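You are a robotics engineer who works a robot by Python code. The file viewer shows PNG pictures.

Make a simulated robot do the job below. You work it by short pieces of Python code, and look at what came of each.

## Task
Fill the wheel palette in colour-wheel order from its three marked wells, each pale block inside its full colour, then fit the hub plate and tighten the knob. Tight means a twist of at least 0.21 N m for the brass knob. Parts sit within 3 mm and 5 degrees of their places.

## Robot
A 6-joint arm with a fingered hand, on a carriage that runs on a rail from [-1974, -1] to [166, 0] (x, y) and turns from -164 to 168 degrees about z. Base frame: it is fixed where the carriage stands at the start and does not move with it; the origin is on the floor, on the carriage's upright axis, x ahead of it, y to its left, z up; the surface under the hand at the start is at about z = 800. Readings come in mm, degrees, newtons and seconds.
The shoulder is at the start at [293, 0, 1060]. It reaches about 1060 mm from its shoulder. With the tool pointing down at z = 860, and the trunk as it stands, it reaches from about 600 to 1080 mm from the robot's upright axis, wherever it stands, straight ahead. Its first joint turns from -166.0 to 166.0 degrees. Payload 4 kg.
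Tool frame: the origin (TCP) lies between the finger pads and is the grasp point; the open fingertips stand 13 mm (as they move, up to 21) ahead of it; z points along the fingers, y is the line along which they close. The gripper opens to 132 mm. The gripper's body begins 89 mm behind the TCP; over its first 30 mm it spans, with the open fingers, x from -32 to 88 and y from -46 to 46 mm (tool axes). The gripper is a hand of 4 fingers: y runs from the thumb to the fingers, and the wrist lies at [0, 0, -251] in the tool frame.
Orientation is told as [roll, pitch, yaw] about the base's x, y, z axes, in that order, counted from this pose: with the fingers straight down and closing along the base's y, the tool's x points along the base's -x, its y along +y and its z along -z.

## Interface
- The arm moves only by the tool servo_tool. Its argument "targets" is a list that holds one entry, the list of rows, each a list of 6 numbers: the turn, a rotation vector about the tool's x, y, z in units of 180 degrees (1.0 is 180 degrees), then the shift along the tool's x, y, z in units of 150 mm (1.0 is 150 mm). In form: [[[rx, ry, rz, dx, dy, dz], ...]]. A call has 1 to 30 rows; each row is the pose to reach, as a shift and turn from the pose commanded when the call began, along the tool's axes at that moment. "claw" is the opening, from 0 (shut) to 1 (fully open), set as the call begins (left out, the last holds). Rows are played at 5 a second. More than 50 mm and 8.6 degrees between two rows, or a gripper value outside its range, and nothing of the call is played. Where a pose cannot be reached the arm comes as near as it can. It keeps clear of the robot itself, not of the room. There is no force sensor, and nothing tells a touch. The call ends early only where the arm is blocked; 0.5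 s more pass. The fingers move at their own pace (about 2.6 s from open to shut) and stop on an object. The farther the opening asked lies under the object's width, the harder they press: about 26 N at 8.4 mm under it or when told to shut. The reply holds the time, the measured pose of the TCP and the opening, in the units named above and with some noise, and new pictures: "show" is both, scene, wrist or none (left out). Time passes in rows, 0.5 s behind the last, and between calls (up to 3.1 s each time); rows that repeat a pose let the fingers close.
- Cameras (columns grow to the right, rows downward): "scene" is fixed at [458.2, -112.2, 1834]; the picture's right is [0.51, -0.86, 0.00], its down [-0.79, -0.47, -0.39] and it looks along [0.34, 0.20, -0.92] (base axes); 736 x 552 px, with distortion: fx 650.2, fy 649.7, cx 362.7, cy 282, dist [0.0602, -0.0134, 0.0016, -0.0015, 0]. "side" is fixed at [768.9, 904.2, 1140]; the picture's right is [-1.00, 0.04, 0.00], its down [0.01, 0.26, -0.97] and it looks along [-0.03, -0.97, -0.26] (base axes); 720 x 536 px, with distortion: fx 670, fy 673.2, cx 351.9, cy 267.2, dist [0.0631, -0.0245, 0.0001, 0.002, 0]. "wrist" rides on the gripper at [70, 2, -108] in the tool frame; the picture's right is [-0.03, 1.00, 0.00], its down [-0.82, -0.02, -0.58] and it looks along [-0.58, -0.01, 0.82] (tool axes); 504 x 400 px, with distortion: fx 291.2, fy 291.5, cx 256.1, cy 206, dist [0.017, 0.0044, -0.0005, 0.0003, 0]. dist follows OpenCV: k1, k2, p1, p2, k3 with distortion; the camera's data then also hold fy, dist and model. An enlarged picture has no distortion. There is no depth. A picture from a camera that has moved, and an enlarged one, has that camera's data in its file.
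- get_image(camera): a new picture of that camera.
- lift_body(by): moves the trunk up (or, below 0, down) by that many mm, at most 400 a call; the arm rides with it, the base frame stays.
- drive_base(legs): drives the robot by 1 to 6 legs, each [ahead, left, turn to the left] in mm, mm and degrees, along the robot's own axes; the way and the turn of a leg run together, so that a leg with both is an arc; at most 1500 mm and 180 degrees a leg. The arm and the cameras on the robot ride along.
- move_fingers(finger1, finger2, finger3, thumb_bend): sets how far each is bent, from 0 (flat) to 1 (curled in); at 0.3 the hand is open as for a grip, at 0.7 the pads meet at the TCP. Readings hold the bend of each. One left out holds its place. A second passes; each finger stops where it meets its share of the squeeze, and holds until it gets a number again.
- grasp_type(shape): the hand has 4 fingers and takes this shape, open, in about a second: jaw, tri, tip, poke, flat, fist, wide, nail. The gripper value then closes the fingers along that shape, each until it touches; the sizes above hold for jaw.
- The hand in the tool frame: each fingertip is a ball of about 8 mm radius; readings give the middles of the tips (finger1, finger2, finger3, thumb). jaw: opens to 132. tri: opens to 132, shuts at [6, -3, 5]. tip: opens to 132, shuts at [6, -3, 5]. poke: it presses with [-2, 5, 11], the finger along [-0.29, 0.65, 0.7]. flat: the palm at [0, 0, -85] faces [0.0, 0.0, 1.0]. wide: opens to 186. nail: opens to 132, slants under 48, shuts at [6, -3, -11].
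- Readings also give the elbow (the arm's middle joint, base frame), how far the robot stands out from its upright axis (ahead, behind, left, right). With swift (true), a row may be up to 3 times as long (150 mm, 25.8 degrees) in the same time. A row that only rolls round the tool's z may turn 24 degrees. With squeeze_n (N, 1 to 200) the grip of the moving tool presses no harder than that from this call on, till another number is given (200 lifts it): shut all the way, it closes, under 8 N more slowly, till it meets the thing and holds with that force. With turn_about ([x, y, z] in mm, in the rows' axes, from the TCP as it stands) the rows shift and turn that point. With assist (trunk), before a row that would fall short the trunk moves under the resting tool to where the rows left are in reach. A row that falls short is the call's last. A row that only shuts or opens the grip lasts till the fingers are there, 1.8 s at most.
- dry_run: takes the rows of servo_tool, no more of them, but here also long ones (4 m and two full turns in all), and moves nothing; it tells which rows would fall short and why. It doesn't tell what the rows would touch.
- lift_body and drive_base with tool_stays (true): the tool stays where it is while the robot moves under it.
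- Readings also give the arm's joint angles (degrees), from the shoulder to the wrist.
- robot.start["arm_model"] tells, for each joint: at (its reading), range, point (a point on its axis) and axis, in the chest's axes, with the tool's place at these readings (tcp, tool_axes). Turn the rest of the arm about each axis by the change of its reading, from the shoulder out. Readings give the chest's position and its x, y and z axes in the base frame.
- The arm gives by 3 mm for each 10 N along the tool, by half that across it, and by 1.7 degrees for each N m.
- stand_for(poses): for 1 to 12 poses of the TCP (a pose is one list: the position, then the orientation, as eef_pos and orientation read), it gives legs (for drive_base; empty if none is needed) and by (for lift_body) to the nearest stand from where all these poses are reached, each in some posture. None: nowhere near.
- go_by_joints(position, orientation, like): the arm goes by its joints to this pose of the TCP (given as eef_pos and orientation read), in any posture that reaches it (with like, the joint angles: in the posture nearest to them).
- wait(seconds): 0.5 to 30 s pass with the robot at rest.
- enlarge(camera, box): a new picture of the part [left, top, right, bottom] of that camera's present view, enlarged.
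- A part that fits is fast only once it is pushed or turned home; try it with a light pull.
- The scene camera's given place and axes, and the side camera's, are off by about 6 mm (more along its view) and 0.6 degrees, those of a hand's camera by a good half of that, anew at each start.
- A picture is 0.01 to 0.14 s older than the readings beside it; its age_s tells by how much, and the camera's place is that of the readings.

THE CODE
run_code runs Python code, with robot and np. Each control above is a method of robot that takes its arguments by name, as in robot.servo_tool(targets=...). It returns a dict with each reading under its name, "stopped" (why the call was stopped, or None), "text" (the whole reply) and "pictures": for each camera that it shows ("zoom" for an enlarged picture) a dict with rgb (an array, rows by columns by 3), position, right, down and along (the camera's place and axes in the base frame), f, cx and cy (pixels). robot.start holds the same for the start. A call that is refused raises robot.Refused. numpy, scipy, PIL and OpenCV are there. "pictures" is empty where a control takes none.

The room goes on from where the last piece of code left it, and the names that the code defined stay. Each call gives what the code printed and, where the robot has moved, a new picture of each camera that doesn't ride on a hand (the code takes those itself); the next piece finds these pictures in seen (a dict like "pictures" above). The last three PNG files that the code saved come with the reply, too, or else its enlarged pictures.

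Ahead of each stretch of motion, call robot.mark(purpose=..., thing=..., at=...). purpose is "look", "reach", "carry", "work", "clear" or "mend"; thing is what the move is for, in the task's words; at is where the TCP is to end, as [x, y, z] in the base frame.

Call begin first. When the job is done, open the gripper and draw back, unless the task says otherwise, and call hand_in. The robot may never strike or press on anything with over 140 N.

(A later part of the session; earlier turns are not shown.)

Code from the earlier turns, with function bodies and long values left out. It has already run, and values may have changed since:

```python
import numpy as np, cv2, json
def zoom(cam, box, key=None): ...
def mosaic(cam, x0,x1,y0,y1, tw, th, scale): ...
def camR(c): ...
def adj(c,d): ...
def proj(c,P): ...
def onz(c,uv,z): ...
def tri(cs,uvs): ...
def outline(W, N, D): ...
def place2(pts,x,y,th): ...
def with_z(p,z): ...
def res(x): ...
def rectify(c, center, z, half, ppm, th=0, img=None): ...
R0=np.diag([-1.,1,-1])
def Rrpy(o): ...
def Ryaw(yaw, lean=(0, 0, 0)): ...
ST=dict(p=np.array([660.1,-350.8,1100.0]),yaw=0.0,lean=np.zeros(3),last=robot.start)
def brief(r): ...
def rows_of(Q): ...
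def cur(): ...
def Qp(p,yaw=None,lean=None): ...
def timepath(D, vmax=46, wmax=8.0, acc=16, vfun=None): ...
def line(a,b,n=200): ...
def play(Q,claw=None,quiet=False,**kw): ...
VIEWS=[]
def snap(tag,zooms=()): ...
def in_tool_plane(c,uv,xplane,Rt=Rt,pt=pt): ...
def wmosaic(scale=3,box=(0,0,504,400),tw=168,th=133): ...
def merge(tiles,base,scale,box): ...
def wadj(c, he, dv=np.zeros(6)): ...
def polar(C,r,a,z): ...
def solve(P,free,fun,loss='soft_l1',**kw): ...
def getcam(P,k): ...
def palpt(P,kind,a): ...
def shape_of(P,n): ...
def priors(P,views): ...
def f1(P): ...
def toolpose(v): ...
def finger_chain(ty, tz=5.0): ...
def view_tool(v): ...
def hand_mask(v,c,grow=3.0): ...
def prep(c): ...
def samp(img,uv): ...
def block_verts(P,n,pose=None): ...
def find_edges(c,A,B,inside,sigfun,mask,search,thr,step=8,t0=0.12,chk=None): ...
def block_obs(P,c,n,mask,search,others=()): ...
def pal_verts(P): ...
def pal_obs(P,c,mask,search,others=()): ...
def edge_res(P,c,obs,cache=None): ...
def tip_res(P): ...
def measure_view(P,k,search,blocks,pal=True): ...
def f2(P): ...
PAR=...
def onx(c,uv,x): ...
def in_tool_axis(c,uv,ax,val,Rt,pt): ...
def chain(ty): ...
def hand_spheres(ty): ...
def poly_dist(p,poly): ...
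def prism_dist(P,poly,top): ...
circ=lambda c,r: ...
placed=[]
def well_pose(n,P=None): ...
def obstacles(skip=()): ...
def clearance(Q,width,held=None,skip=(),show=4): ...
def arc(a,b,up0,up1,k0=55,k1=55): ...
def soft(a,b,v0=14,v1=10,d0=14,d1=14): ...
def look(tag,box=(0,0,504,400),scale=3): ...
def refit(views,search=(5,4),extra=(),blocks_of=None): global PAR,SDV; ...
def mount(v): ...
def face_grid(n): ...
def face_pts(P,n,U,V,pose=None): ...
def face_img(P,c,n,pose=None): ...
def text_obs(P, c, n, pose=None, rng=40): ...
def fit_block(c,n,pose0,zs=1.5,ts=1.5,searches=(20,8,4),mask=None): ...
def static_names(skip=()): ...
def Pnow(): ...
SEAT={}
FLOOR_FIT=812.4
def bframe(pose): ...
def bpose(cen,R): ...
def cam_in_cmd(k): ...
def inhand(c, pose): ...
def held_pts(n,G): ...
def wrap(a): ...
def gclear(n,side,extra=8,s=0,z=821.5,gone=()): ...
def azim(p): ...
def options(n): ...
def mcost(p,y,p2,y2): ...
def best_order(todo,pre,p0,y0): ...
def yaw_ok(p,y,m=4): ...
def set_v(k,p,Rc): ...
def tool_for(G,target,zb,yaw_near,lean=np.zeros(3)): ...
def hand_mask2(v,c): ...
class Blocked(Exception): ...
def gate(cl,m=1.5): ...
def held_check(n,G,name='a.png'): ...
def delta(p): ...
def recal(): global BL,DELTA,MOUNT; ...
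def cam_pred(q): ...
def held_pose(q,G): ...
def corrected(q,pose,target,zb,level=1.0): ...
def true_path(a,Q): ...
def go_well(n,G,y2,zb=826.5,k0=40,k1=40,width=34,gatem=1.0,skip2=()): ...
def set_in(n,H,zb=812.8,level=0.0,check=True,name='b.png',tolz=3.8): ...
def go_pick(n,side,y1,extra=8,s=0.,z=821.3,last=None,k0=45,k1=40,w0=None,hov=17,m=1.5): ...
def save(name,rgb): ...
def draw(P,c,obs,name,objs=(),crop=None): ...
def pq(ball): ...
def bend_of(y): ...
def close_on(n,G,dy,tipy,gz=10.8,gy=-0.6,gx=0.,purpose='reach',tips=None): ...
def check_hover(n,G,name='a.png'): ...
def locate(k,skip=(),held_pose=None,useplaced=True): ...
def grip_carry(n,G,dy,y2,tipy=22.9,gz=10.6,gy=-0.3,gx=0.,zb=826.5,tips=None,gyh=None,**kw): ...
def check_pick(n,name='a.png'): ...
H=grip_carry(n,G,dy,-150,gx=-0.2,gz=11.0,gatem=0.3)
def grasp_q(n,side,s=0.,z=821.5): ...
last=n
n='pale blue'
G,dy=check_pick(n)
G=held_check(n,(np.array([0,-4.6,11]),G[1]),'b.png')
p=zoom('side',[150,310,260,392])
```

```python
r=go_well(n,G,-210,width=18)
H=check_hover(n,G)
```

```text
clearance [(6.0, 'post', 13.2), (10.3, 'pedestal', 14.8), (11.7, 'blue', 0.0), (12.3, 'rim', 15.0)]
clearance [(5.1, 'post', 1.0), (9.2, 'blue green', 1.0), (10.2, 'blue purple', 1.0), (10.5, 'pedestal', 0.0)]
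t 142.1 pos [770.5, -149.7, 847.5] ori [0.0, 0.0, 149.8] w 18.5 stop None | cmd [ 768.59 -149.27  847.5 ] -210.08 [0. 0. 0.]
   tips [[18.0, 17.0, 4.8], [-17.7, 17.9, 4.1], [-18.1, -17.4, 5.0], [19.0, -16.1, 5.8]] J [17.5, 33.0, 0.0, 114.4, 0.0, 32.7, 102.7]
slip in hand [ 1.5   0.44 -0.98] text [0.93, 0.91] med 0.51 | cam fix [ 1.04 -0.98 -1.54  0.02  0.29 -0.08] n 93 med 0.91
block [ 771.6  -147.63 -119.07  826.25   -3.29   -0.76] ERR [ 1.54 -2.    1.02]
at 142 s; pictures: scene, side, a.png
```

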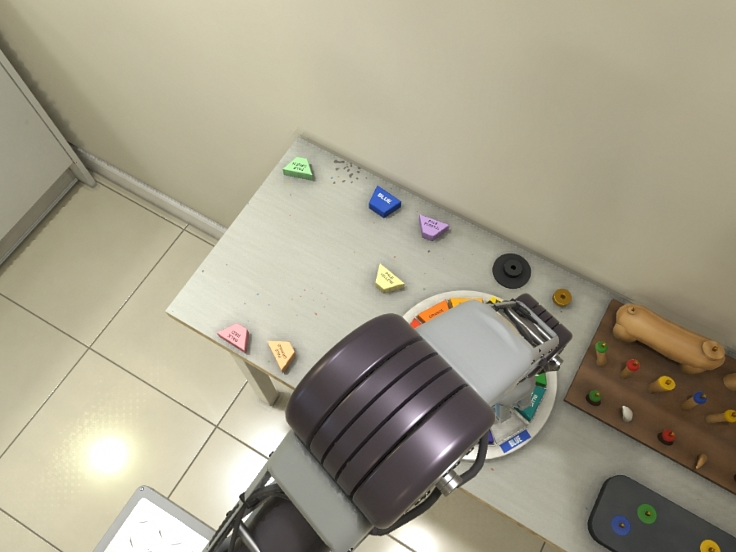

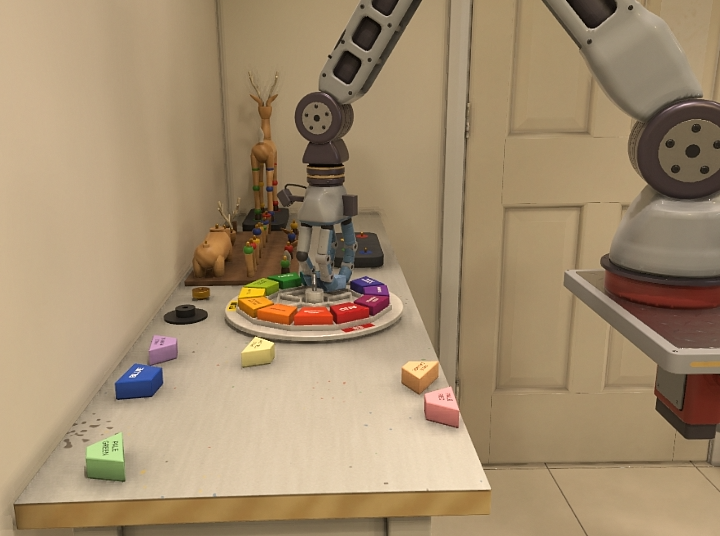

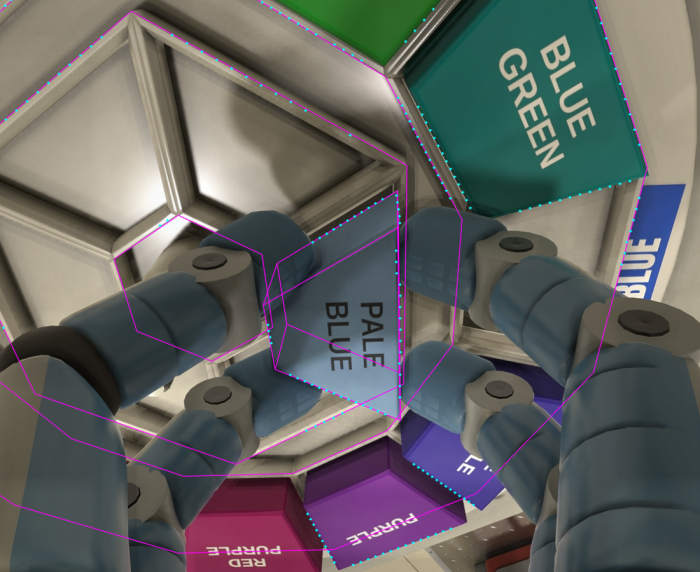

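```python
q=corrected(cur(),H['pose'],well_pose(n),814,0); print(clearance([q+np.r_[delta(q),0,0,0,0]],18,skip=[n,'rim']),clearance([q+np.r_[delta(q),0,0,0,0]],34,skip=[n,'rim']))
set_in(n,H,zb=814.0)
last=n; n='blue'
r=go_pick(n,0,-97.8,last=last,extra=7.5,s=23,w0=34,m=1.0)
G,dy=check_pick(n)
```

```text
[(1.7, 'blue purple', 0.0), (3.1, 'blue green', 0.0), (3.3, 'post', 0.0), (4.0, 'pedestal', 0.0)] [(-2.4, 'blue purple', 0.0), (0.1, 'blue green', 0.0), (0.5, 'pedestal', 0.0), (2.6, 'post', 0.0)]
t 143.2 pos [767.6, -148.0, 835.5] ori [-0.1, 0.1, 148.8] w 17.7 stop None | cmd [ 766.98 -147.22  834.63] -211.11 [0. 0. 0.]
   tips [[17.9, 18.1, 5.1], [-17.6, 18.1, 5.8], [-18.4, -14.6, 6.4], [19.7, -14.9, 5.2]] J [17.2, 34.0, 0.0, 115.1, 0.2, 30.9, 103.7]
slip in hand [-0.17  0.97  1.71] text [0.91, 0.9] med 0.21 | cam fix [ 0.97 -0.04  0.14  0.07  0.2  -0.03] n 99 med 0.81
block [ 769.51 -145.34 -120.54  813.3    -5.39    0.35] ERR [-0.55  0.29 -0.45]
clearance [(-0.5, 'pedestal', 0.0), (2.5, 'blue purple', 0.0), (3.6, 'wall', 18.0), (6.1, 'blue green', 0.0)]
Traceback (most recent call last):
  File "code66", line 5, in <module>
    r=go_pick(n,0,-97.8,last=last,extra=7.5,s=23,w0=34,m=1.0)
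  File "code42", line 10, in go_pick
    gate(cl,m); gate(clearance([Qt[-1],gt],width,skip=[n]),m)
    ~~~~^^^^^^
  File "code30", line 52, in gate
    if cl[0][0]<m: raise Blocked(cl)
                   ^^^^^^^^^^^^^^^^^
Blocked: [(-0.5, 'pedestal', 0.0), (2.5, 'blue purple', 0.0), (3.6, 'wall', 18.0), (6.1, 'blue green', 0.0)]
at 143 s; pictures: scene, side, b.png
```

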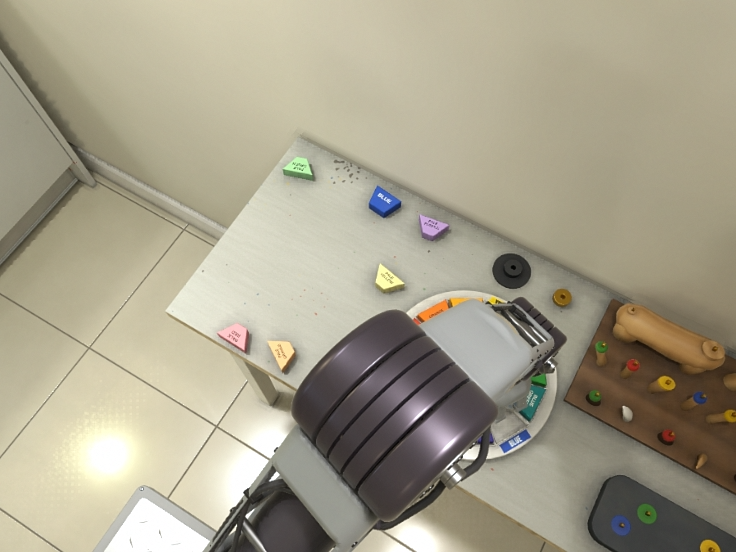

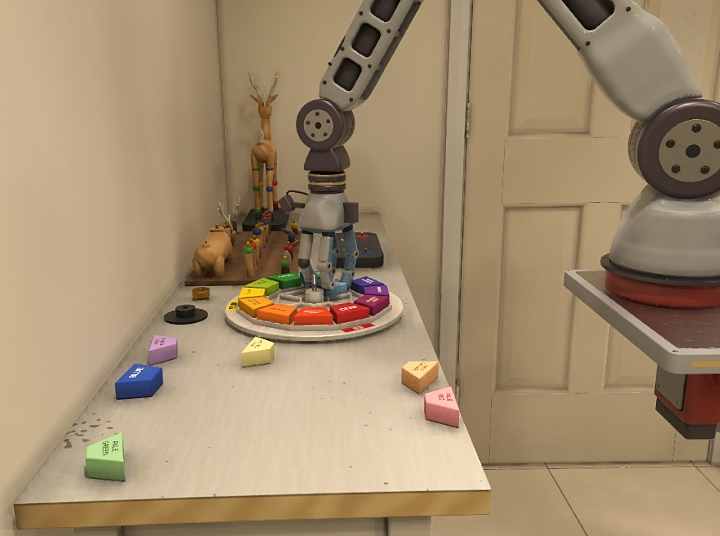

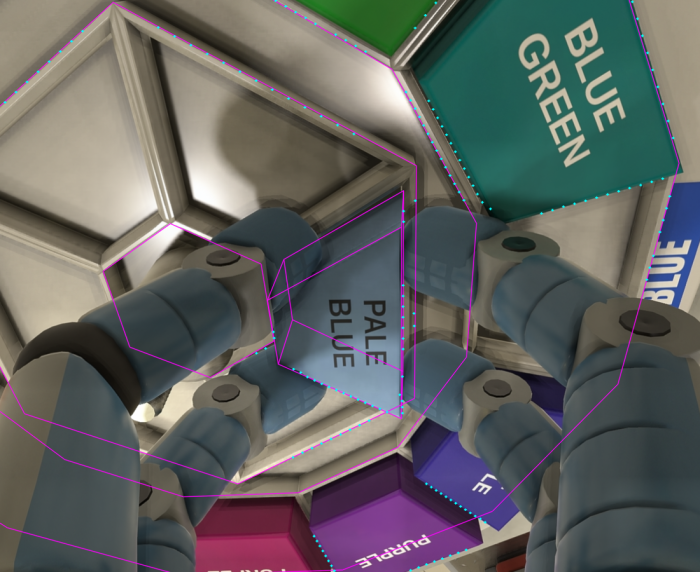

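```python
def go_pick2(n,side,y1,width,w0,s=0.,z=821.3,last=None,k0=35,k1=40,hov=17,m=1.0,rise=24,shift=(0,0,0)):
    a0=cur(); a=a0.copy(); a[:3]+=Ryaw(a[3],a[4:7])@np.array(shift,float)
    g=grasp_q(n,side,s,z); g[3]=y1+wrap(g[3]-y1); gt=g.copy(); g[:3]-=delta(g); g[2]+=hov
    for kk in range(0,90,10):
        Q=timepath(arc(a,g,rise,4,k0+kk,k1+kk),vfun=soft(a,g,12,14,12,10)); Qt=true_path(a,Q)
        j=int(np.argmax(Q[:,2]>a[2]+rise-1))+1
        cl=clearance(Qt[j:],width); cl0=clearance(Qt[j:j+4],w0)
        if min(cl[0][0],cl0[0][0])>=4.5 or cl[0][1] in ('wall',n): break
    print('release',clearance(Qt[:1],w0,skip=[last,'rim']),cl0)
    gate(cl,m); gate(cl0,m); gate(clearance([Qt[-1],gt],width,skip=[n]),m)
    robot.mark(purpose='clear',thing=last+' block',at=[float(a[0]),float(a[1]),float(a[2])+rise])
    if abs(width-w0)<0.1:
        robot.mark(purpose='reach',thing=n+' block',at=[float(x) for x in g[:3]])
        return play(np.r_[[a,a],Q],claw=w0/132)
    play(np.r_[[a,a],Q[:j]],claw=w0/132,quiet=True)
    robot.mark(purpose='reach',thing=n+' block',at=[float(x) for x in g[:3]])
    return play(Q[j:],claw=width/132)
r=go_pick2(n,0,-97.8,width=37.6+7.5+46,w0=30,s=23,last=last,shift=(0,-1.0,0))
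G,dy=check_pick(n)
p=zoom('scene',[380,285,560,465]); save('b.png',p['rgb'])
```

```text
release [(-1.1, 'blue purple', 0.0), (0.5, 'pedestal', 0.0), (0.8, 'blue green', 0.0), (2.6, 'post', 0.0)] [(3.5, 'post', 2.2), (22.7, 'pale blue', 0.0), (22.8, 'pedestal', 0.0), (30.6, 'blue purple', 0.0)]
clearance [(3.6, 'wall', 16.0), (7.0, 'post', 3.2), (8.3, 'blue', 16.0), (23.1, 'blue green', 0.0)]
clearance [(3.5, 'post', 2.2), (22.7, 'pale blue', 0.0), (22.8, 'pedestal', 0.0), (30.6, 'blue purple', 0.0)]
clearance [(3.6, 'wall', 0.0), (43.5, 'pale purple', 0.8), (47.6, 'pale yellow', 1.0), (101.1, 'pale green', 1.0)]
t 149.8 pos [965.5, 167.7, 837.7] ori [-0.1, -0.3, -97.8] w 89.4 stop None | cmd [964.83 167.82 838.51] -97.83 [0. 0. 0.]
   tips [[17.8, 53.1, 5.4], [-18.3, 52.8, 6.5], [-18.2, -54.7, 5.7], [18.8, -53.2, 5.7]] J [-14.1, 53.9, 0.0, 72.0, -0.2, 54.3, 22.0]
cam fix [-0.3   1.22  0.27 -0.16  0.03  0.01] n 61 True | block [ 0.02 -0.16 -0.13 -0.28] in tool [-0.93 23.5  28.33] yaw -0.14 [0.97, 0.98]
at 150 s; pictures: scene, side, a.png, b.png
```

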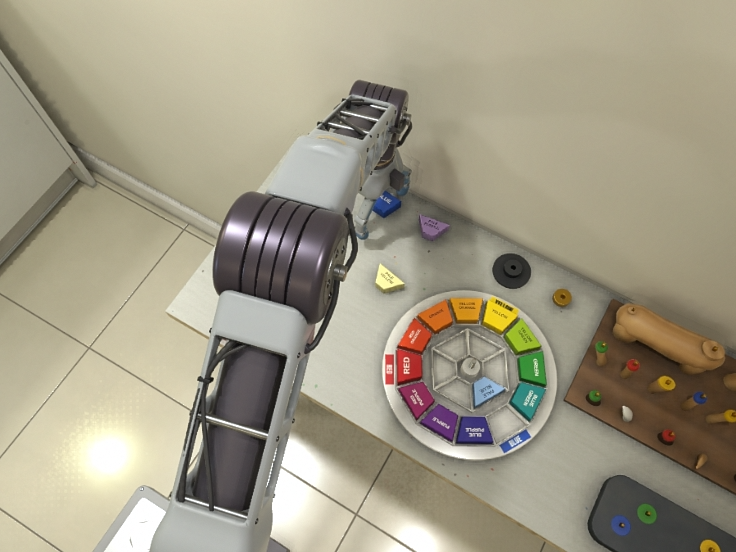

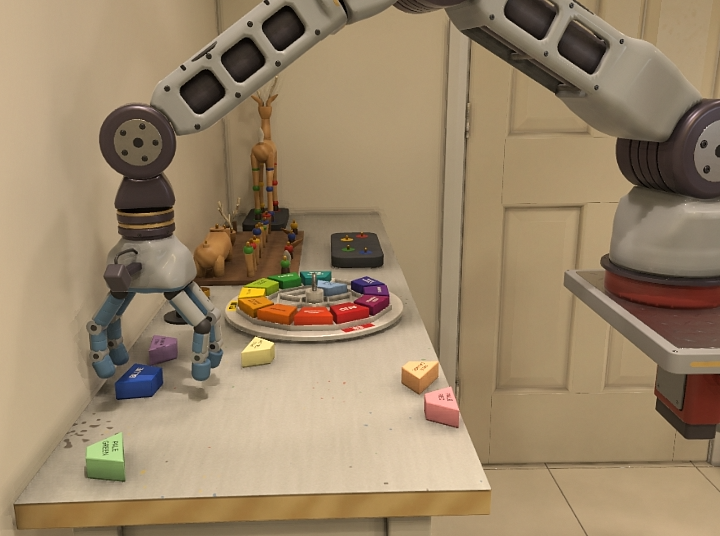

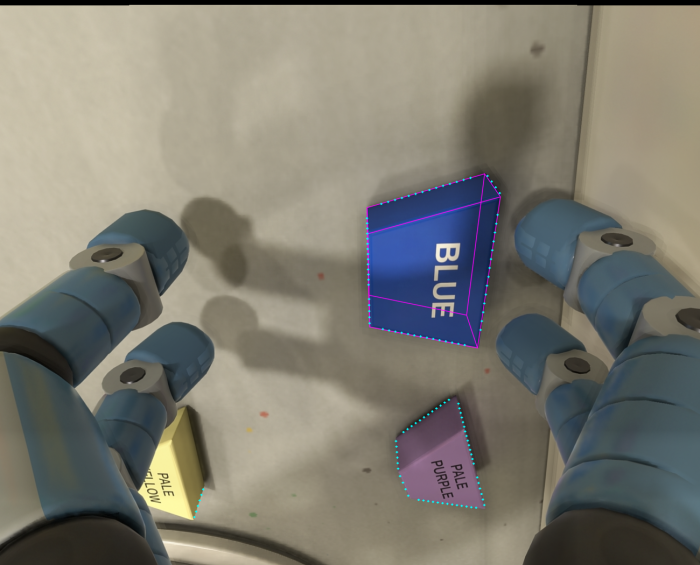

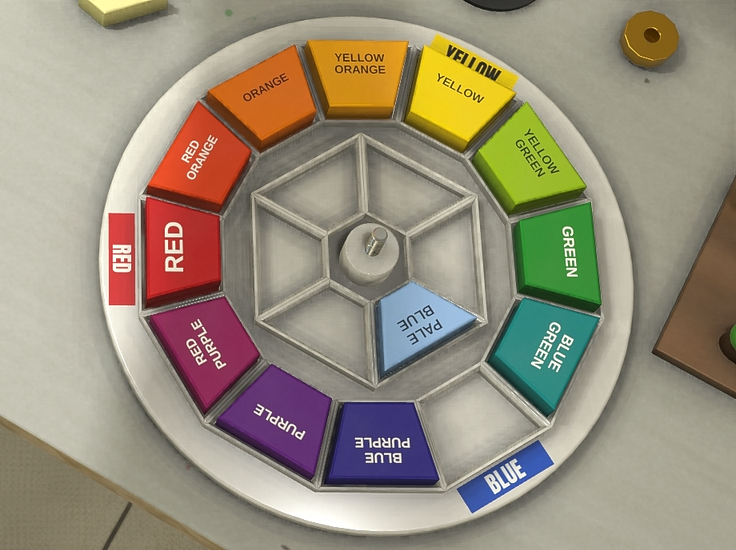

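```python
def seat_check(which=None,name=None):
    A=prep(mosaic('scene',375,565,280,470,140,105,5)); B=prep(mosaic('side',215,415,255,345,140,104,5))
    ca=adj(A,PAR['scene']); cb=adj(B,PAR['side']); P=Pnow(); out={}
    for nn in (which or placed):
        w=np.r_[well_pose(nn),FLOOR_FIT,0,0]; P[nn]=w.copy()
        for s_ in (14,6):
            tx=text_obs(P,ca,nn,rng=40)
            oa=[x for x in block_obs(P,ca,nn,A['bad'],s_,placed) if x[1]<4 and x[2]<4]
            ob=[x for x in block_obs(P,cb,nn,B['bad'],s_,placed) if x[1]<4 and x[2]<4]; tb=[t for t in text_obs(P,cb,nn,rng=60) if t[2]>0.7]
            def f(P): return np.concatenate([edge_res(P,ca,oa)/1.0,edge_res(P,cb,ob)/1.5,(P[nn]-w)/[5,5,8,4,3,3]]+[(proj(ca,face_pts(P,nn,u_[0],u_[1]))-px)/0.4 for u_,px,sc in tx]+[(proj(cb,face_pts(P,nn,u_[0],u_[1]))-px)/0.8 for u_,px,sc in tb])
            P,s,sd=solve(P,[nn],f)
        d=P[nn]-w; out[nn]=P[nn].copy(); print('%-14s dx %.1f dy %.1f yaw %.1f dz %.1f tilt %.1f %.1f  (text %d,%d)'%(nn,*d,len(tx),len(tb)))
        if len(tx)==2 and abs(d[3])<1.5: SEAT[nn]=np.r_[P[nn][:3],FLOOR_FIT]
    if name: save(name,A['rgb'])
    return out
seat_check()
a=cur(); Rt=Ryaw(a[3],a[4:7]); g=a.copy(); g[:3]+=Rt@(G[0]-[0,23.3,11.0]); g[3]+=dy
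robot.mark(purpose='reach',thing='blue block',at=[float(x) for x in g[:3]])
m=g.copy(); m[2]=a[2]-0.4*(a[2]-g[2]); play([m,m+(g-m)*0.7,g],quiet=True)
play([g],claw=40/132)
r=robot.move_fingers(finger1=bend_of(23.3),finger2=bend_of(23.3),finger3=bend_of(22.6),thumb_bend=bend_of(22.6)); ST['last']=r; brief(r)
G=held_check(n,(np.array([0,0,11]),G[1]),'b.png')
```

```text
red orange     dx -0.8 dy 0.8 yaw -0.1 dz 0.1 tilt 0.2 0.1  (text 2,2)
purple         dx -0.6 dy -0.2 yaw -0.3 dz -0.0 tilt -0.0 1.5  (text 2,2)
blue green     dx 0.0 dy -0.1 yaw -0.4 dz -0.2 tilt -0.4 0.6  (text 2,1)
yellow green   dx 0.8 dy 0.5 yaw 0.1 dz 0.1 tilt 0.5 0.0  (text 2,1)
yellow         dx 0.4 dy -0.1 yaw 0.4 dz 0.2 tilt 0.8 -0.6  (text 2,0)
red purple     dx -1.1 dy -0.0 yaw 0.3 dz 0.3 tilt 1.0 -0.0  (text 2,2)
red            dx 0.3 dy 0.3 yaw 0.1 dz 0.2 tilt 1.1 -0.2  (text 2,2)
orange         dx -0.3 dy 0.6 yaw 0.0 dz 0.3 tilt 1.8 0.4  (text 2,2)
blue purple    dx -0.5 dy 0.2 yaw 0.1 dz -0.3 tilt 0.3 0.7  (text 2,2)
yellow orange  dx 0.2 dy 0.8 yaw -0.0 dz 0.1 tilt 0.4 0.3  (text 2,2)
green          dx -0.5 dy 0.4 yaw -0.2 dz -0.0 tilt -0.5 0.3  (text 2,2)
pale blue      dx -0.4 dy 0.5 yaw -0.8 dz 0.0 tilt 0.1 0.5  (text 2,2)
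t 152.5 pos [965.3, 167.1, 821.9] ori [-0.1, -0.2, -97.8] w 38.1 stop None | cmd [964.91 166.87 821.19] -97.98 [0. 0. 0.]
   tips [[17.9, 27.9, 4.4], [-18.0, 26.6, 4.4], [-17.5, -26.8, 4.4], [18.6, -27.7, 5.4]] J [-14.0, 55.3, 0.0, 72.0, -0.2, 52.9, 21.9]
t 153.6 pos [965.4, 167.0, 821.6] ori [-0.1, -0.2, -97.8] w 34.2 stop None | cmd [964.91 166.87 821.19] -97.98 [0. 0. 0.]
   tips [[17.6, 26.0, 5.6], [-18.4, 26.6, 4.8], [-18.7, -23.9, 4.7], [17.5, -23.5, 3.4]] J [-14.0, 55.3, 0.0, 72.1, -0.2, 52.9, 21.9]
in hand [-0.18  0.93 10.05] yaw -0.72 tilt [-0.43  2.74] [0.95, 0.96] 0.47
at 154 s; pictures: scene, side, b.png
```

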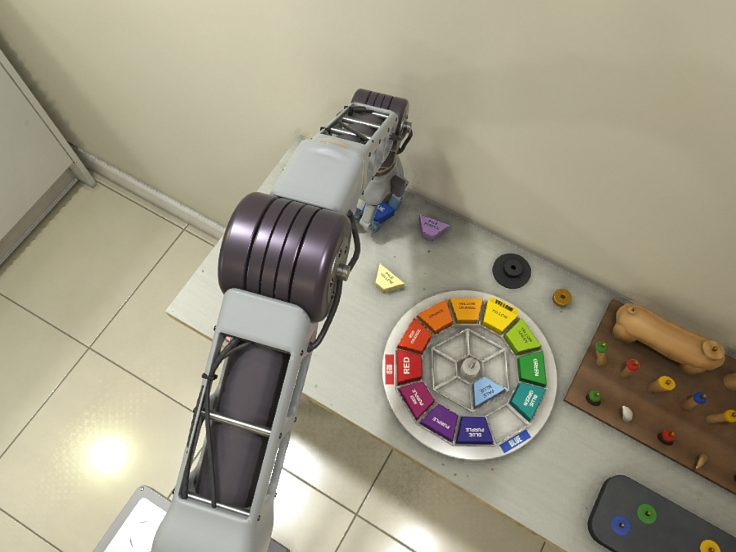

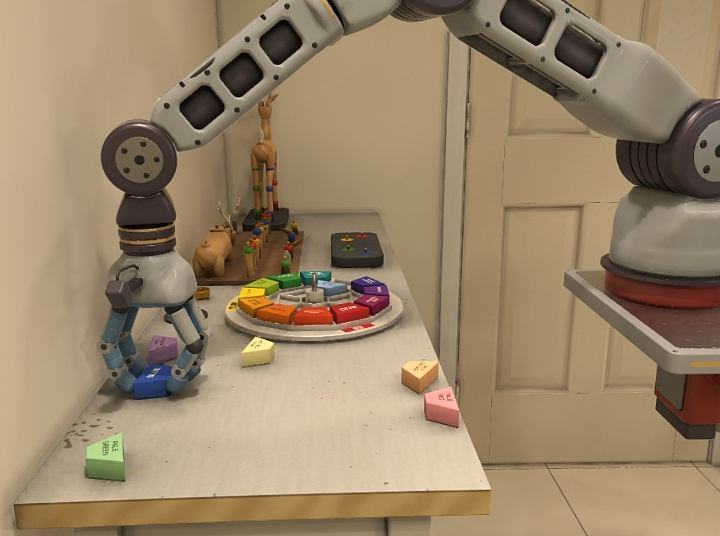

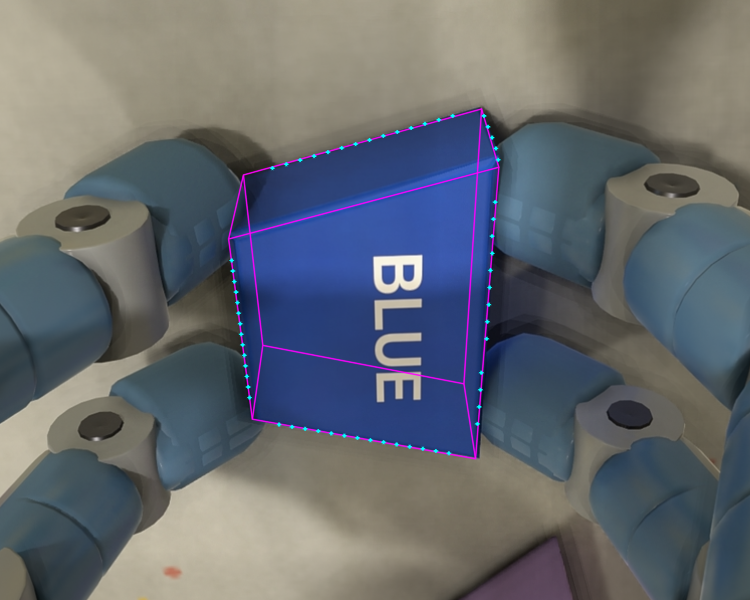

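```python
r=go_well(n,G,-210,gatem=0.5)
H=check_hover(n,G)
for zb in (815,816.5,818):
    q=corrected(cur(),H['pose'],well_pose(n),zb,0); q=q+np.r_[delta(q),0,0,0,0]; print(zb,clearance([q],34,skip=[n,'rim']),clearance([q],42,skip=[n,'rim']))
```

```text
clearance [(7.0, 'blue green', 17.0), (7.9, 'blue purple', 16.8), (11.3, 'post', 13.2), (11.5, 'rim', 17.0)]
clearance [(3.1, 'blue purple', 1.0), (3.5, 'blue green', 1.0), (8.2, 'pale blue', 1.0), (12.4, 'disc', 1.0)]
t 157.9 pos [742.4, -193.4, 845.9] ori [0.1, -0.3, 150.7] w 34.1 stop None | cmd [ 741.84 -193.03  845.93] -209.37 [0. 0. 0.]
   tips [[17.6, 26.0, 5.6], [-17.9, 24.5, 5.4], [-18.7, -23.9, 4.7], [17.5, -23.5, 3.4]] J [23.2, 32.3, 0.0, 116.2, -0.2, 31.8, 96.2]
slip in hand [-0.06 -0.3   0.28] text [0.95, 0.95] med 0.87 | cam fix [-0.   -0.64 -0.4  -0.07  0.16  0.07] n 36 med 0.15
block [ 741.22 -195.46 -120.1   825.94   -1.79   -2.01] ERR [-0.3  -0.58 -0.01]
815 [(0.2, 'pale blue', 0.0), (0.3, 'blue purple', 0.0), (0.9, 'blue green', 0.0), (10.9, 'disc', 0.0)] [(-2.1, 'pale blue', 0.0), (3.3, 'blue purple', 0.0), (4.0, 'blue green', 0.0), (10.9, 'disc', 0.0)]
816.5 [(0.3, 'blue purple', 0.0), (0.9, 'blue green', 0.0), (1.2, 'pale blue', 0.0), (12.4, 'disc', 0.0)] [(-1.3, 'pale blue', 0.0), (3.3, 'blue purple', 0.0), (4.0, 'blue green', 0.0), (12.4, 'disc', 0.0)]
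818 [(0.3, 'blue purple', 0.0), (0.9, 'blue green', 0.0), (2.4, 'pale blue', 0.0), (13.9, 'disc', 0.0)] [(-0.3, 'pale blue', 0.0), (3.3, 'blue purple', 0.0), (4.0, 'blue green', 0.0), (13.9, 'disc', 0.0)]
at 158 s; pictures: scene, side, a.png
```

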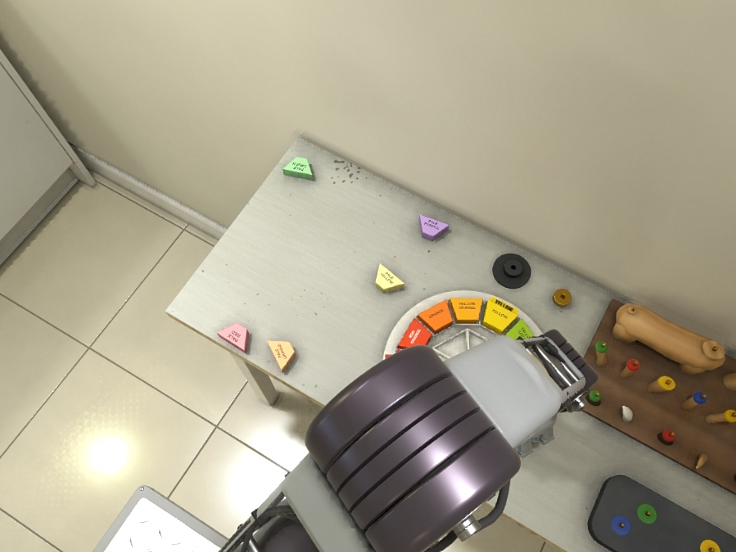

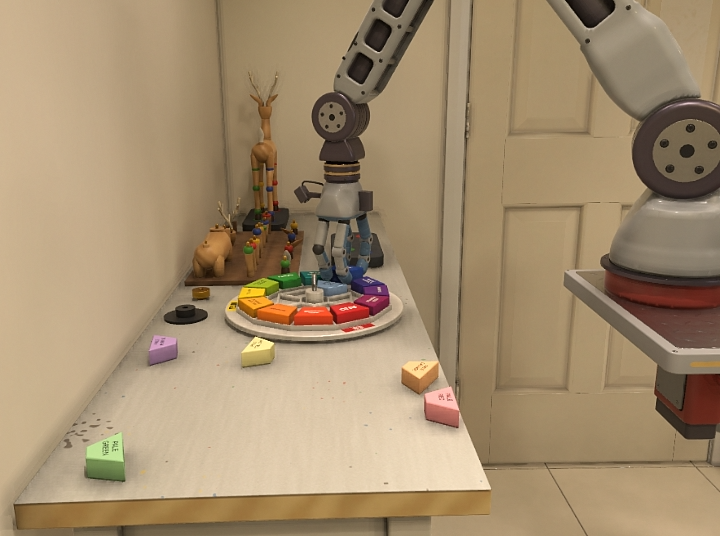

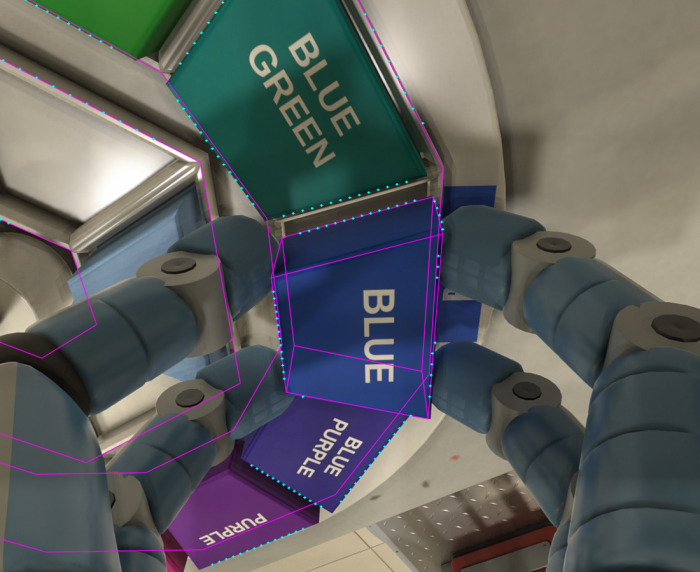

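```python
set_in(n,H,zb=817.2)
last=n; n='pale red'
r=go_pick2(n,1,-91.8,width=42,w0=42,last=last,z=822.3,shift=(0,1.2,0),rise=18)
G,dy=check_pick(n,None)
assert np.abs(G[0][:2]).max()<8 and abs(dy)<3
H=grip_carry(n,G,dy,-150,gz=11.4,gy=4.4,tips=(14.8,15.3),width=18)
for zb in (815,817,819):
    q=corrected(cur(),H['pose'],well_pose(n),zb,0); q=q+np.r_[delta(q),0,0,0,0]; print(zb,clearance([q],18,skip=[n,'rim'])[:2],clearance([q],30,skip=[n,'rim'])[:3])
```

```text
t 158.7 pos [744.7, -193.4, 837.0] ori [0.2, -0.2, 150.7] w 34.1 stop None | cmd [ 742.14 -192.45  837.06] -209.36 [0. 0. 0.]
   tips [[17.6, 26.0, 5.6], [-17.9, 24.5, 5.4], [-18.7, -23.9, 4.7], [17.8, -23.5, 4.0]] J [23.2, 33.2, 0.0, 116.3, -0.2, 30.7, 96.3]
slip in hand [ 0.02 -0.06 -0.28] text [0.95, 0.96] med 0.54 | cam fix [ 0.04 -1.   -0.2  -0.02  0.14  0.07] n 33 med 0.13
block [ 741.65 -195.09 -120.24  817.56   -1.18   -1.91] ERR [ 0.12 -0.21 -0.15]
release [(-0.0, 'pale blue', 0.0), (2.4, 'blue purple', 0.0), (3.0, 'blue green', 0.0), (13.0, 'disc', 0.0)] [(14.3, 'blue', 0.0), (15.0, 'pale blue', 0.0), (15.4, 'blue purple', 0.0), (16.6, 'blue green', 0.0)]
clearance [(10.0, 'pale red', 17.0), (14.3, 'blue', 0.0), (15.0, 'pale blue', 0.0), (15.4, 'blue purple', 0.0)]
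clearance [(14.3, 'blue', 0.0), (15.0, 'pale blue', 0.0), (15.4, 'blue purple', 0.0), (16.6, 'blue green', 0.0)]
clearance [(24.7, 'pale orange', 1.0), (188.7, 'pale yellow', 1.0), (205.3, 'disc', 1.0), (218.1, 'rim', 1.0)]
t 163.3 pos [646.7, 245.6, 838.6] ori [0.1, -0.2, -92.0] w 42.3 stop None | cmd [645.3  245.74 838.77] -91.83 [0. 0. 0.]
   tips [[17.5, 29.4, 4.6], [-17.9, 28.6, 5.0], [-17.5, -28.9, 5.4], [18.3, -28.2, 5.0]] J [-35.0, 28.2, 0.0, 126.9, -0.6, 25.0, 37.5]
cam fix [-0.62  0.74  1.3  -0.03 -0.02 -0.  ] n 55 False | block [ 0.2  -0.32  0.08 -0.56] in tool [-0.31  3.2  29.14] yaw 0.08 [0.98, 0.98]
t 165.5 pos [644.1, 242.8, 821.1] ori [0.2, -0.1, -91.6] w 18.8 stop None | cmd [644.1  245.47 821.03] -91.75 [0. 0. 0.]
   tips [[17.9, 17.1, 5.1], [-18.8, 16.4, 6.2], [-17.8, -17.7, 6.0], [19.0, -17.3, 6.9]] J [-34.9, 30.3, 0.0, 127.4, -0.4, 22.3, 36.9]
   bend [0.64, 0.65, 0.64, 0.66]
in hand [ 0.48  3.97 11.02] yaw -2.25 tilt [-0.38  2.4 ] [0.96, 0.97] 0.35
clearance [(6.6, 'post', 10.0), (10.3, 'pedestal', 10.0), (12.2, 'rim', 10.0), (13.1, 'red purple', 8.8)]
clearance [(4.8, 'post', 1.0), (9.8, 'red', 1.0), (9.9, 'red purple', 1.0), (10.1, 'red orange', 1.0)]
t 168.3 pos [767.2, -73.7, 846.6] ori [-0.1, -0.1, -148.0] w 18.6 stop None | cmd [767.15 -71.92 847.15] -147.84 [0. 0. 0.]
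   tips [[17.9, 17.1, 5.1], [-18.8, 16.4, 6.2], [-17.1, -17.6, 6.4], [19.6, -17.2, 5.9]] J [8.8, 31.2, 0.0, 118.1, -0.1, 30.7, 49.3]
slip in hand [0.16 0.35 0.01] text [0.96, 0.97] med 0.33 | cam fix [-0.26 -1.57 -0.27 -0.03  0.12 -0.07] n 78 med 0.16
block [769.92 -78.23 120.13 826.36   1.23  -1.8 ] ERR [-0.25 -1.76  0.22]
815 [(0.6, 'red', 0.0), (1.6, 'red orange', 0.0)] [(-3.2, 'red', 0.0), (-1.0, 'red purple', 0.0), (-0.7, 'red orange', 0.0)]
817 [(2.0, 'red', 0.0), (2.4, 'post', 0.0)] [(-1.8, 'red', 0.0), (0.0, 'red purple', 0.0), (0.3, 'red orange', 0.0)]
819 [(3.0, 'post', 0.0), (3.5, 'red', 0.0)] [(-0.3, 'red', 0.0), (1.0, 'red orange', 0.0), (1.2, 'red purple', 0.0)]
at 168 s; pictures: scene, side, b.png, a.png
```

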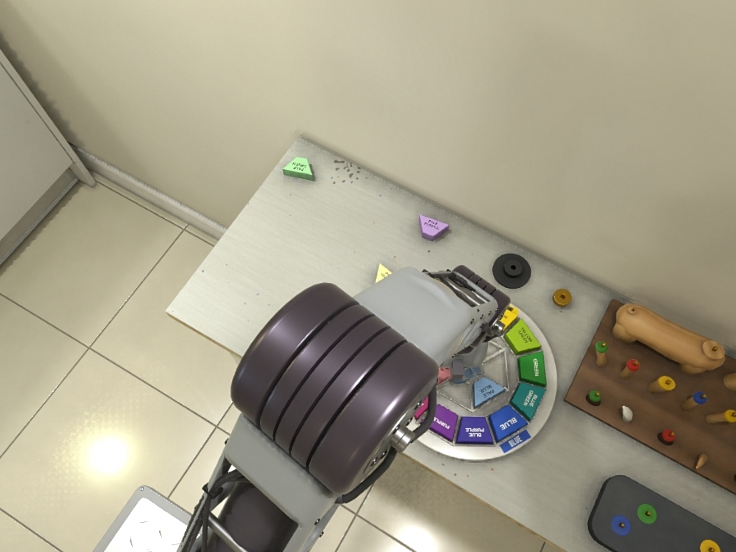

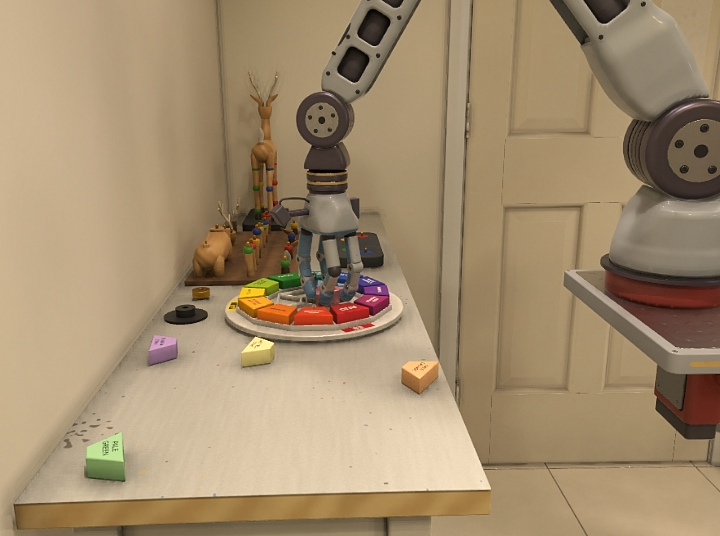

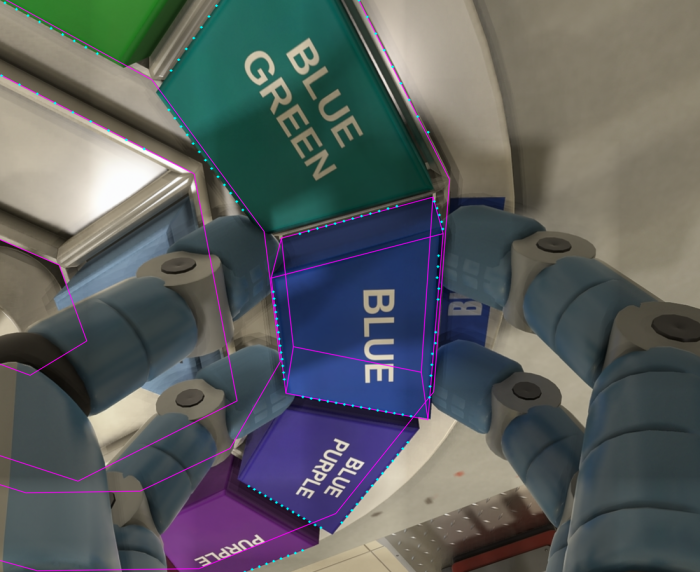

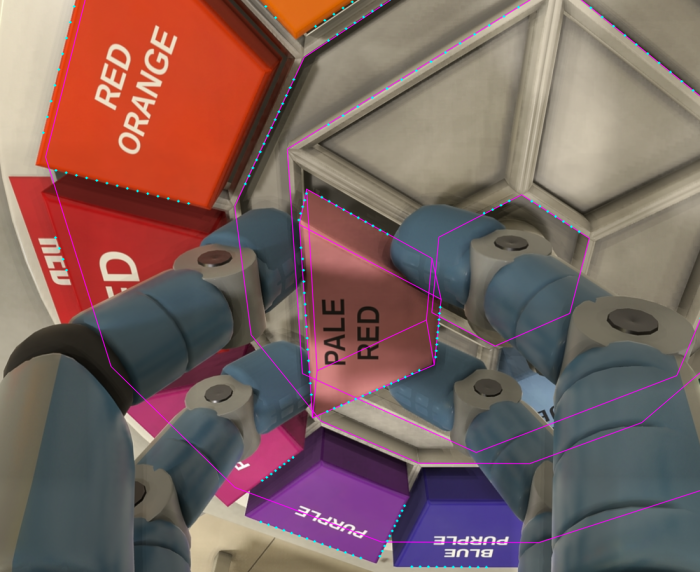

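```python
set_in(n,H,zb=818.2)
last=n; n='pale yellow'
r=go_pick2(n,0,-102.3,width=40,w0=29,last=last,z=822.3,shift=(0,1.0,0))
G,dy=check_pick(n,None)
assert np.abs(G[0][:2]).max()<8 and abs(dy)<3
H=grip_carry(n,G,dy,-90,gz=11.4,gy=-4.6,tips=(15.3,14.8),width=18)
```

```text
t 169.1 pos [768.7, -69.9, 838.3] ori [-0.1, -0.1, -147.9] w 18.6 stop None | cmd [767.41 -70.14 838.93] -148.06 [0. 0. 0.]
   tips [[17.9, 17.1, 5.1], [-18.8, 16.4, 6.2], [-17.1, -17.6, 6.4], [19.6, -17.2, 5.9]] J [8.4, 32.2, 0.0, 118.3, -0.2, 29.6, 49.7]
slip in hand [-0.01  0.04 -0.03] text [0.96, 0.97] med 0.42 | cam fix [-0.35  0.17 -1.51 -0.11  0.26  0.16] n 91 med 0.55
block [769.96 -75.2  120.08 817.12   1.33  -1.88] ERR [-0.21  1.26  0.17]
release [(-0.0, 'red', 0.0), (1.3, 'post', 0.0), (1.4, 'red orange', 0.0), (1.4, 'red purple', 0.0)] [(14.4, 'post', 0.0), (29.1, 'pale red', 0.0), (29.1, 'red orange', 0.0), (29.8, 'red', 0.0)]
clearance [(9.5, 'pale yellow', 8.0), (10.7, 'post', 0.0), (29.1, 'red', 0.0), (29.1, 'red orange', 0.0)]
clearance [(14.4, 'post', 0.0), (29.1, 'pale red', 0.0), (29.1, 'red orange', 0.0), (29.8, 'red', 0.0)]
clearance [(41.1, 'disc', 1.0), (54.6, 'rim', 1.0), (56.0, 'pale purple', 1.0), (57.0, 'red orange', 1.0)]
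t 173.6 pos [861.2, 83.9, 837.7] ori [-0.1, -0.1, -102.3] w 38.5 stop None | cmd [859.6   82.6  839.05] -102.33 [0. 0. 0.]
   tips [[18.1, 27.6, 5.8], [-17.8, 28.6, 5.3], [-19.0, -28.1, 6.4], [18.9, -28.5, 4.5]] J [-8.4, 40.5, 0.0, 100.4, -0.3, 39.2, 21.0]
cam fix [-0.49  0.01 -0.44 -0.03  0.08  0.16] n 35 False | block [ 0.14 -0.03 -0.08  0.45] in tool [-0.   -2.87 28.13] yaw -0.08 [0.96, 0.96]
t 175.6 pos [861.3, 81.9, 823.8] ori [0.0, -0.2, -102.4] w 19.0 stop None | cmd [861.29  82.23 822.32] -102.41 [0. 0. 0.]
   tips [[17.7, 16.5, 4.5], [-18.1, 17.1, 7.1], [-18.2, -18.3, 5.6], [18.3, -18.1, 5.1]] J [-8.3, 42.0, 0.0, 100.4, -0.3, 37.6, 21.0]
   bend [0.65, 0.64, 0.64, 0.64]
in hand [-0.25 -5.18 12.41] yaw 0.85 tilt [1.48 3.43] [0.92, 0.86] 0.42
clearance [(7.9, 'post', 7.0), (10.5, 'pedestal', 7.0), (11.9, 'rim', 7.0), (15.0, 'yellow orange', 6.8)]
clearance [(5.9, 'post', 1.0), (10.0, 'yellow orange', 1.0), (10.2, 'yellow', 1.0), (10.2, 'yellow green', 1.0)]
t 177.9 pos [834.6, -108.5, 849.2] ori [-0.3, -0.1, -91.1] w 18.6 stop None | cmd [ 835.06 -109.46  848.68] -90.94 [0. 0. 0.]
   tips [[17.9, 15.9, 6.6], [-18.1, 17.1, 7.1], [-18.2, -18.3, 5.6], [18.3, -18.1, 5.1]] J [11.3, 37.6, 0.0, 104.1, -0.1, 38.6, -10.1]
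slip in hand [0.22 0.   0.01] text [0.92, 0.84] med 0.55 | cam fix [ 0.64  0.98 -0.04 -0.11  0.41 -0.06] n 93 med 0.58
block [ 829.69 -110.18   -0.16  826.68    3.45   -1.2 ] ERR [-0.33  0.96 -0.07]
at 178 s; pictures: scene, side, b.png, a.png
```

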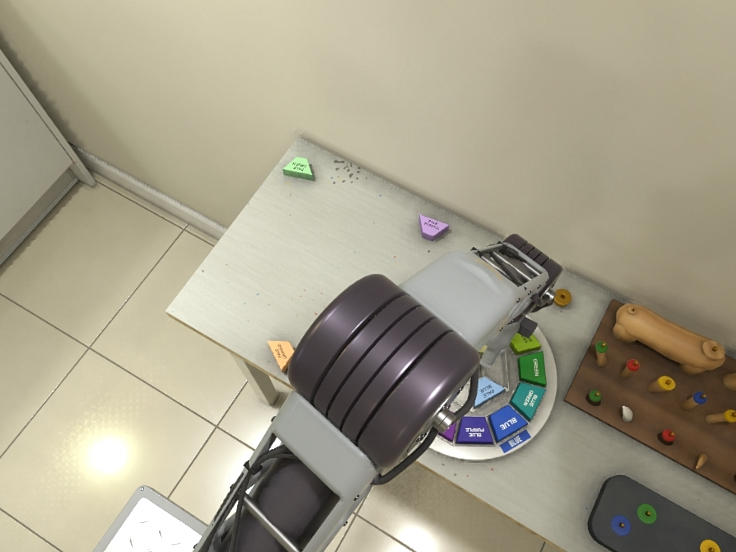

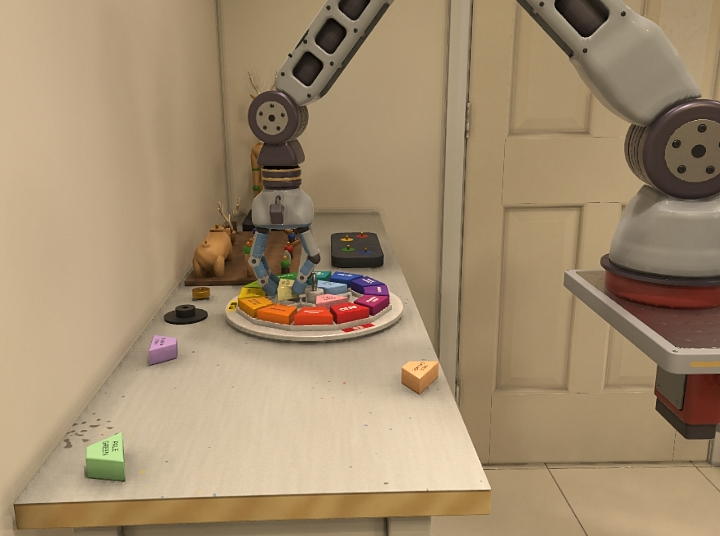

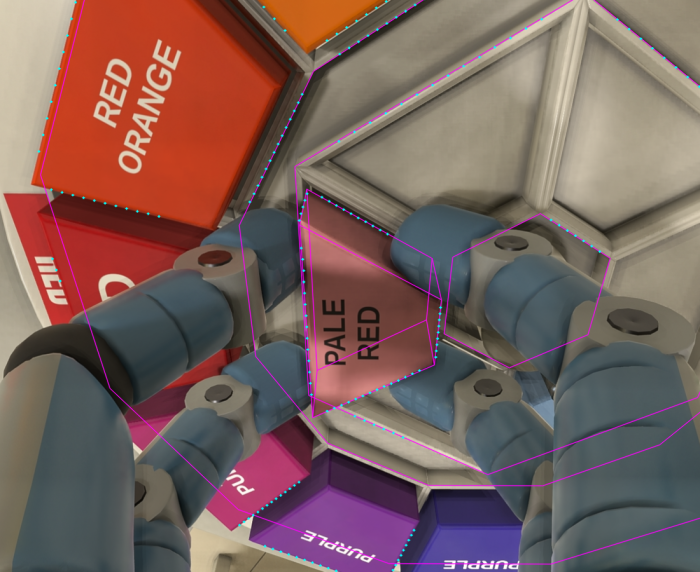

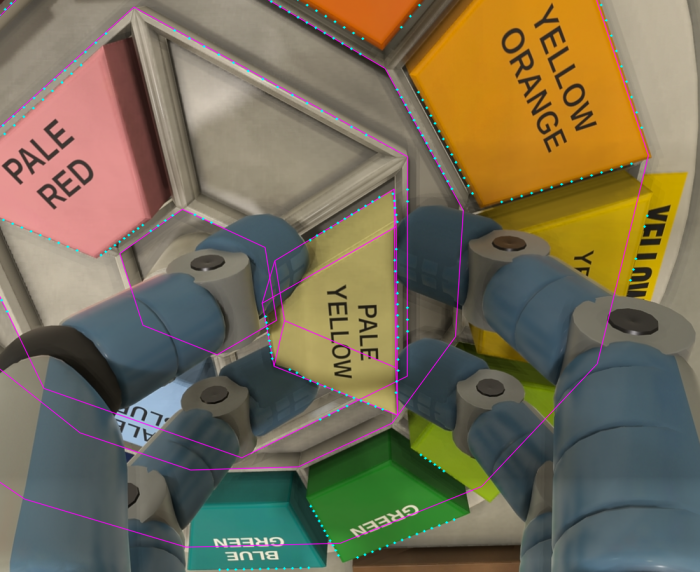

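```python
for k,v in enumerate(VIEWS):
    if v['tag'] in ('at pale yellow','at pale red','at blue','at pale blue','at green','at purple','at blue green'):
        nn=v['tag'][3:]; c=getcam(PAR,k); pose,inf=fit_block(c,nn,np.r_[PAR[nn],PAR['zt'][0]],zs=1.5,ts=1.5); Gt=inhand(c,pose); h=bpose(Gt[0]*[-1,1,-1],R0@Gt[1])
        print(nn,Gt[0],'tilt',h[4:6],'dz',round(pose[3]-PAR['zt'][0],2),round(inf['med'],2))
```

```text
purple [-0.14  1.48  9.64] tilt [0.05 0.72] dz -0.44 0.88
blue green [ 1.09 -0.13 11.09] tilt [0.54 1.96] dz 0.19 0.5
green [-0.92 -0.08 27.71] tilt [0.61 0.63] dz 0.52 0.49
pale blue [-0.52 -2.26 28.07] tilt [1.36 2.29] dz 0.26 0.54
blue [-0.89 23.57 28.16] tilt [1.44 2.37] dz -0.06 0.25
pale red [-0.26  3.09 29.02] tilt [-0.84  2.05] dz -0.38 0.51
pale yellow [ 0.19 -2.71 27.74] tilt [1.32 2.49] dz 0.84 0.55
at 178 s; pictures: none, as the robot has not moved
```

```python
def set_in(n,H,zb=812.8,name='b.png',tolz=3.8,tol=1.8):
    assert H['n']>20 and H['med']<1.2 and np.abs(H['err'][:2]).max()<6 and abs(H['err'][2])<8,'measure doubtful'
    a=cur(); w=well_pose(n); pose=H['pose'].copy(); pose[3]=0.5*pose[3]+0.5*held_pose(a,H['G'])[3]; z0=pose[3]
    q1=corrected(a,pose,w,min(z0-1,max(823,zb+1.5)),0); q2=corrected(a,pose,w,zb,0)
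    Q=np.array([q1,q1+(q2-q1)*0.6,q2]) if q1[2]-q2[2]>3 else np.array([q1,q2])
    robot.mark(purpose='carry',thing=n+' block',at=[float(x) for x in q2[:3]])
    r=play(Q)
    H2=check_hover(n,H['G'],name); H['after']=H2
    assert np.abs(H2['err'][:2]).max()<tol and abs(H2['err'][2])<3 and H2['pose'][3]<zb+tolz,'not in the well'
    if n not in placed: placed.append(n)
    return r
set_in(n,H,zb=817.3)
last=n; n='pale green'
for s_ in (0,2,4,6): 
    q=grasp_q(n,1,s_,822.3); print(s_,clearance([q],39+2*s_,skip=[n])[:1])
r=go_pick2(n,1,-72.7,width=45,w0=30,s=3,last=last,z=822.3,shift=(0,-1.0,0))
G,dy=check_pick(n,None)
```

```text
t 178.8 pos [836.4, -109.3, 840.5] ori [-0.3, -0.2, -91.1] w 18.6 stop None | cmd [ 835.39 -110.41  839.4 ] -90.87 [0. 0. 0.]
   tips [[17.9, 15.9, 6.6], [-18.1, 17.1, 7.1], [-18.2, -18.3, 5.6], [18.3, -18.1, 5.1]] J [11.4, 38.7, 0.0, 104.1, -0.2, 37.5, -10.2]
slip in hand [-0.05 -0.01  0.08] text [0.92, 0.83] med 0.57 | cam fix [ 1.18  0.51 -0.97 -0.15  0.37 -0.16] n 93 med 0.67
block [ 830.5  -111.72   -0.23  816.41    3.41   -1.26] ERR [ 0.49 -0.58 -0.14]
0 [(2.9, 'wall', 0.0)]
2 [(3.9, 'wall', 0.0)]
4 [(4.9, 'wall', 0.0)]
6 [(6.0, 'wall', 0.0)]
release [(0.1, 'yellow', 0.0), (0.8, 'yellow green', 0.0), (2.0, 'yellow orange', 0.0), (3.2, 'post', 0.0)] [(14.5, 'post', 0.0), (28.0, 'pale yellow', 0.0), (28.0, 'yellow orange', 0.0), (28.3, 'yellow', 0.0)]
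clearance [(4.4, 'wall', 12.0), (9.2, 'pale green', 12.0), (9.5, 'post', 0.0), (28.0, 'yellow', 0.0)]
clearance [(14.5, 'post', 0.0), (28.0, 'pale yellow', 0.0), (28.0, 'yellow orange', 0.0), (28.3, 'yellow', 0.0)]
clearance [(4.4, 'wall', 0.0), (205.5, 'pale purple', 1.0), (270.1, 'pale orange', 1.0), (286.9, 'disc', 1.0)]
t 183.1 pos [969.6, 333.0, 839.0] ori [0.0, 0.0, -72.9] w 44.9 stop None | cmd [969.88 331.51 839.61] -72.74 [0. 0. 0.]
   tips [[17.9, 29.6, 5.1], [-17.4, 30.6, 4.8], [-17.9, -29.8, 5.5], [18.3, -29.9, 4.9]] J [-26.2, 63.3, 0.0, 51.8, -0.1, 64.9, 9.1]
cam fix [0. 0. 0. 0. 0. 0.] n 0 False | block [ 1.01 -0.95  0.22 -0.82] in tool [-1.2   6.67 29.39] yaw 0.22 [0.96, 0.94]
at 183 s; pictures: scene, side, b.png
```

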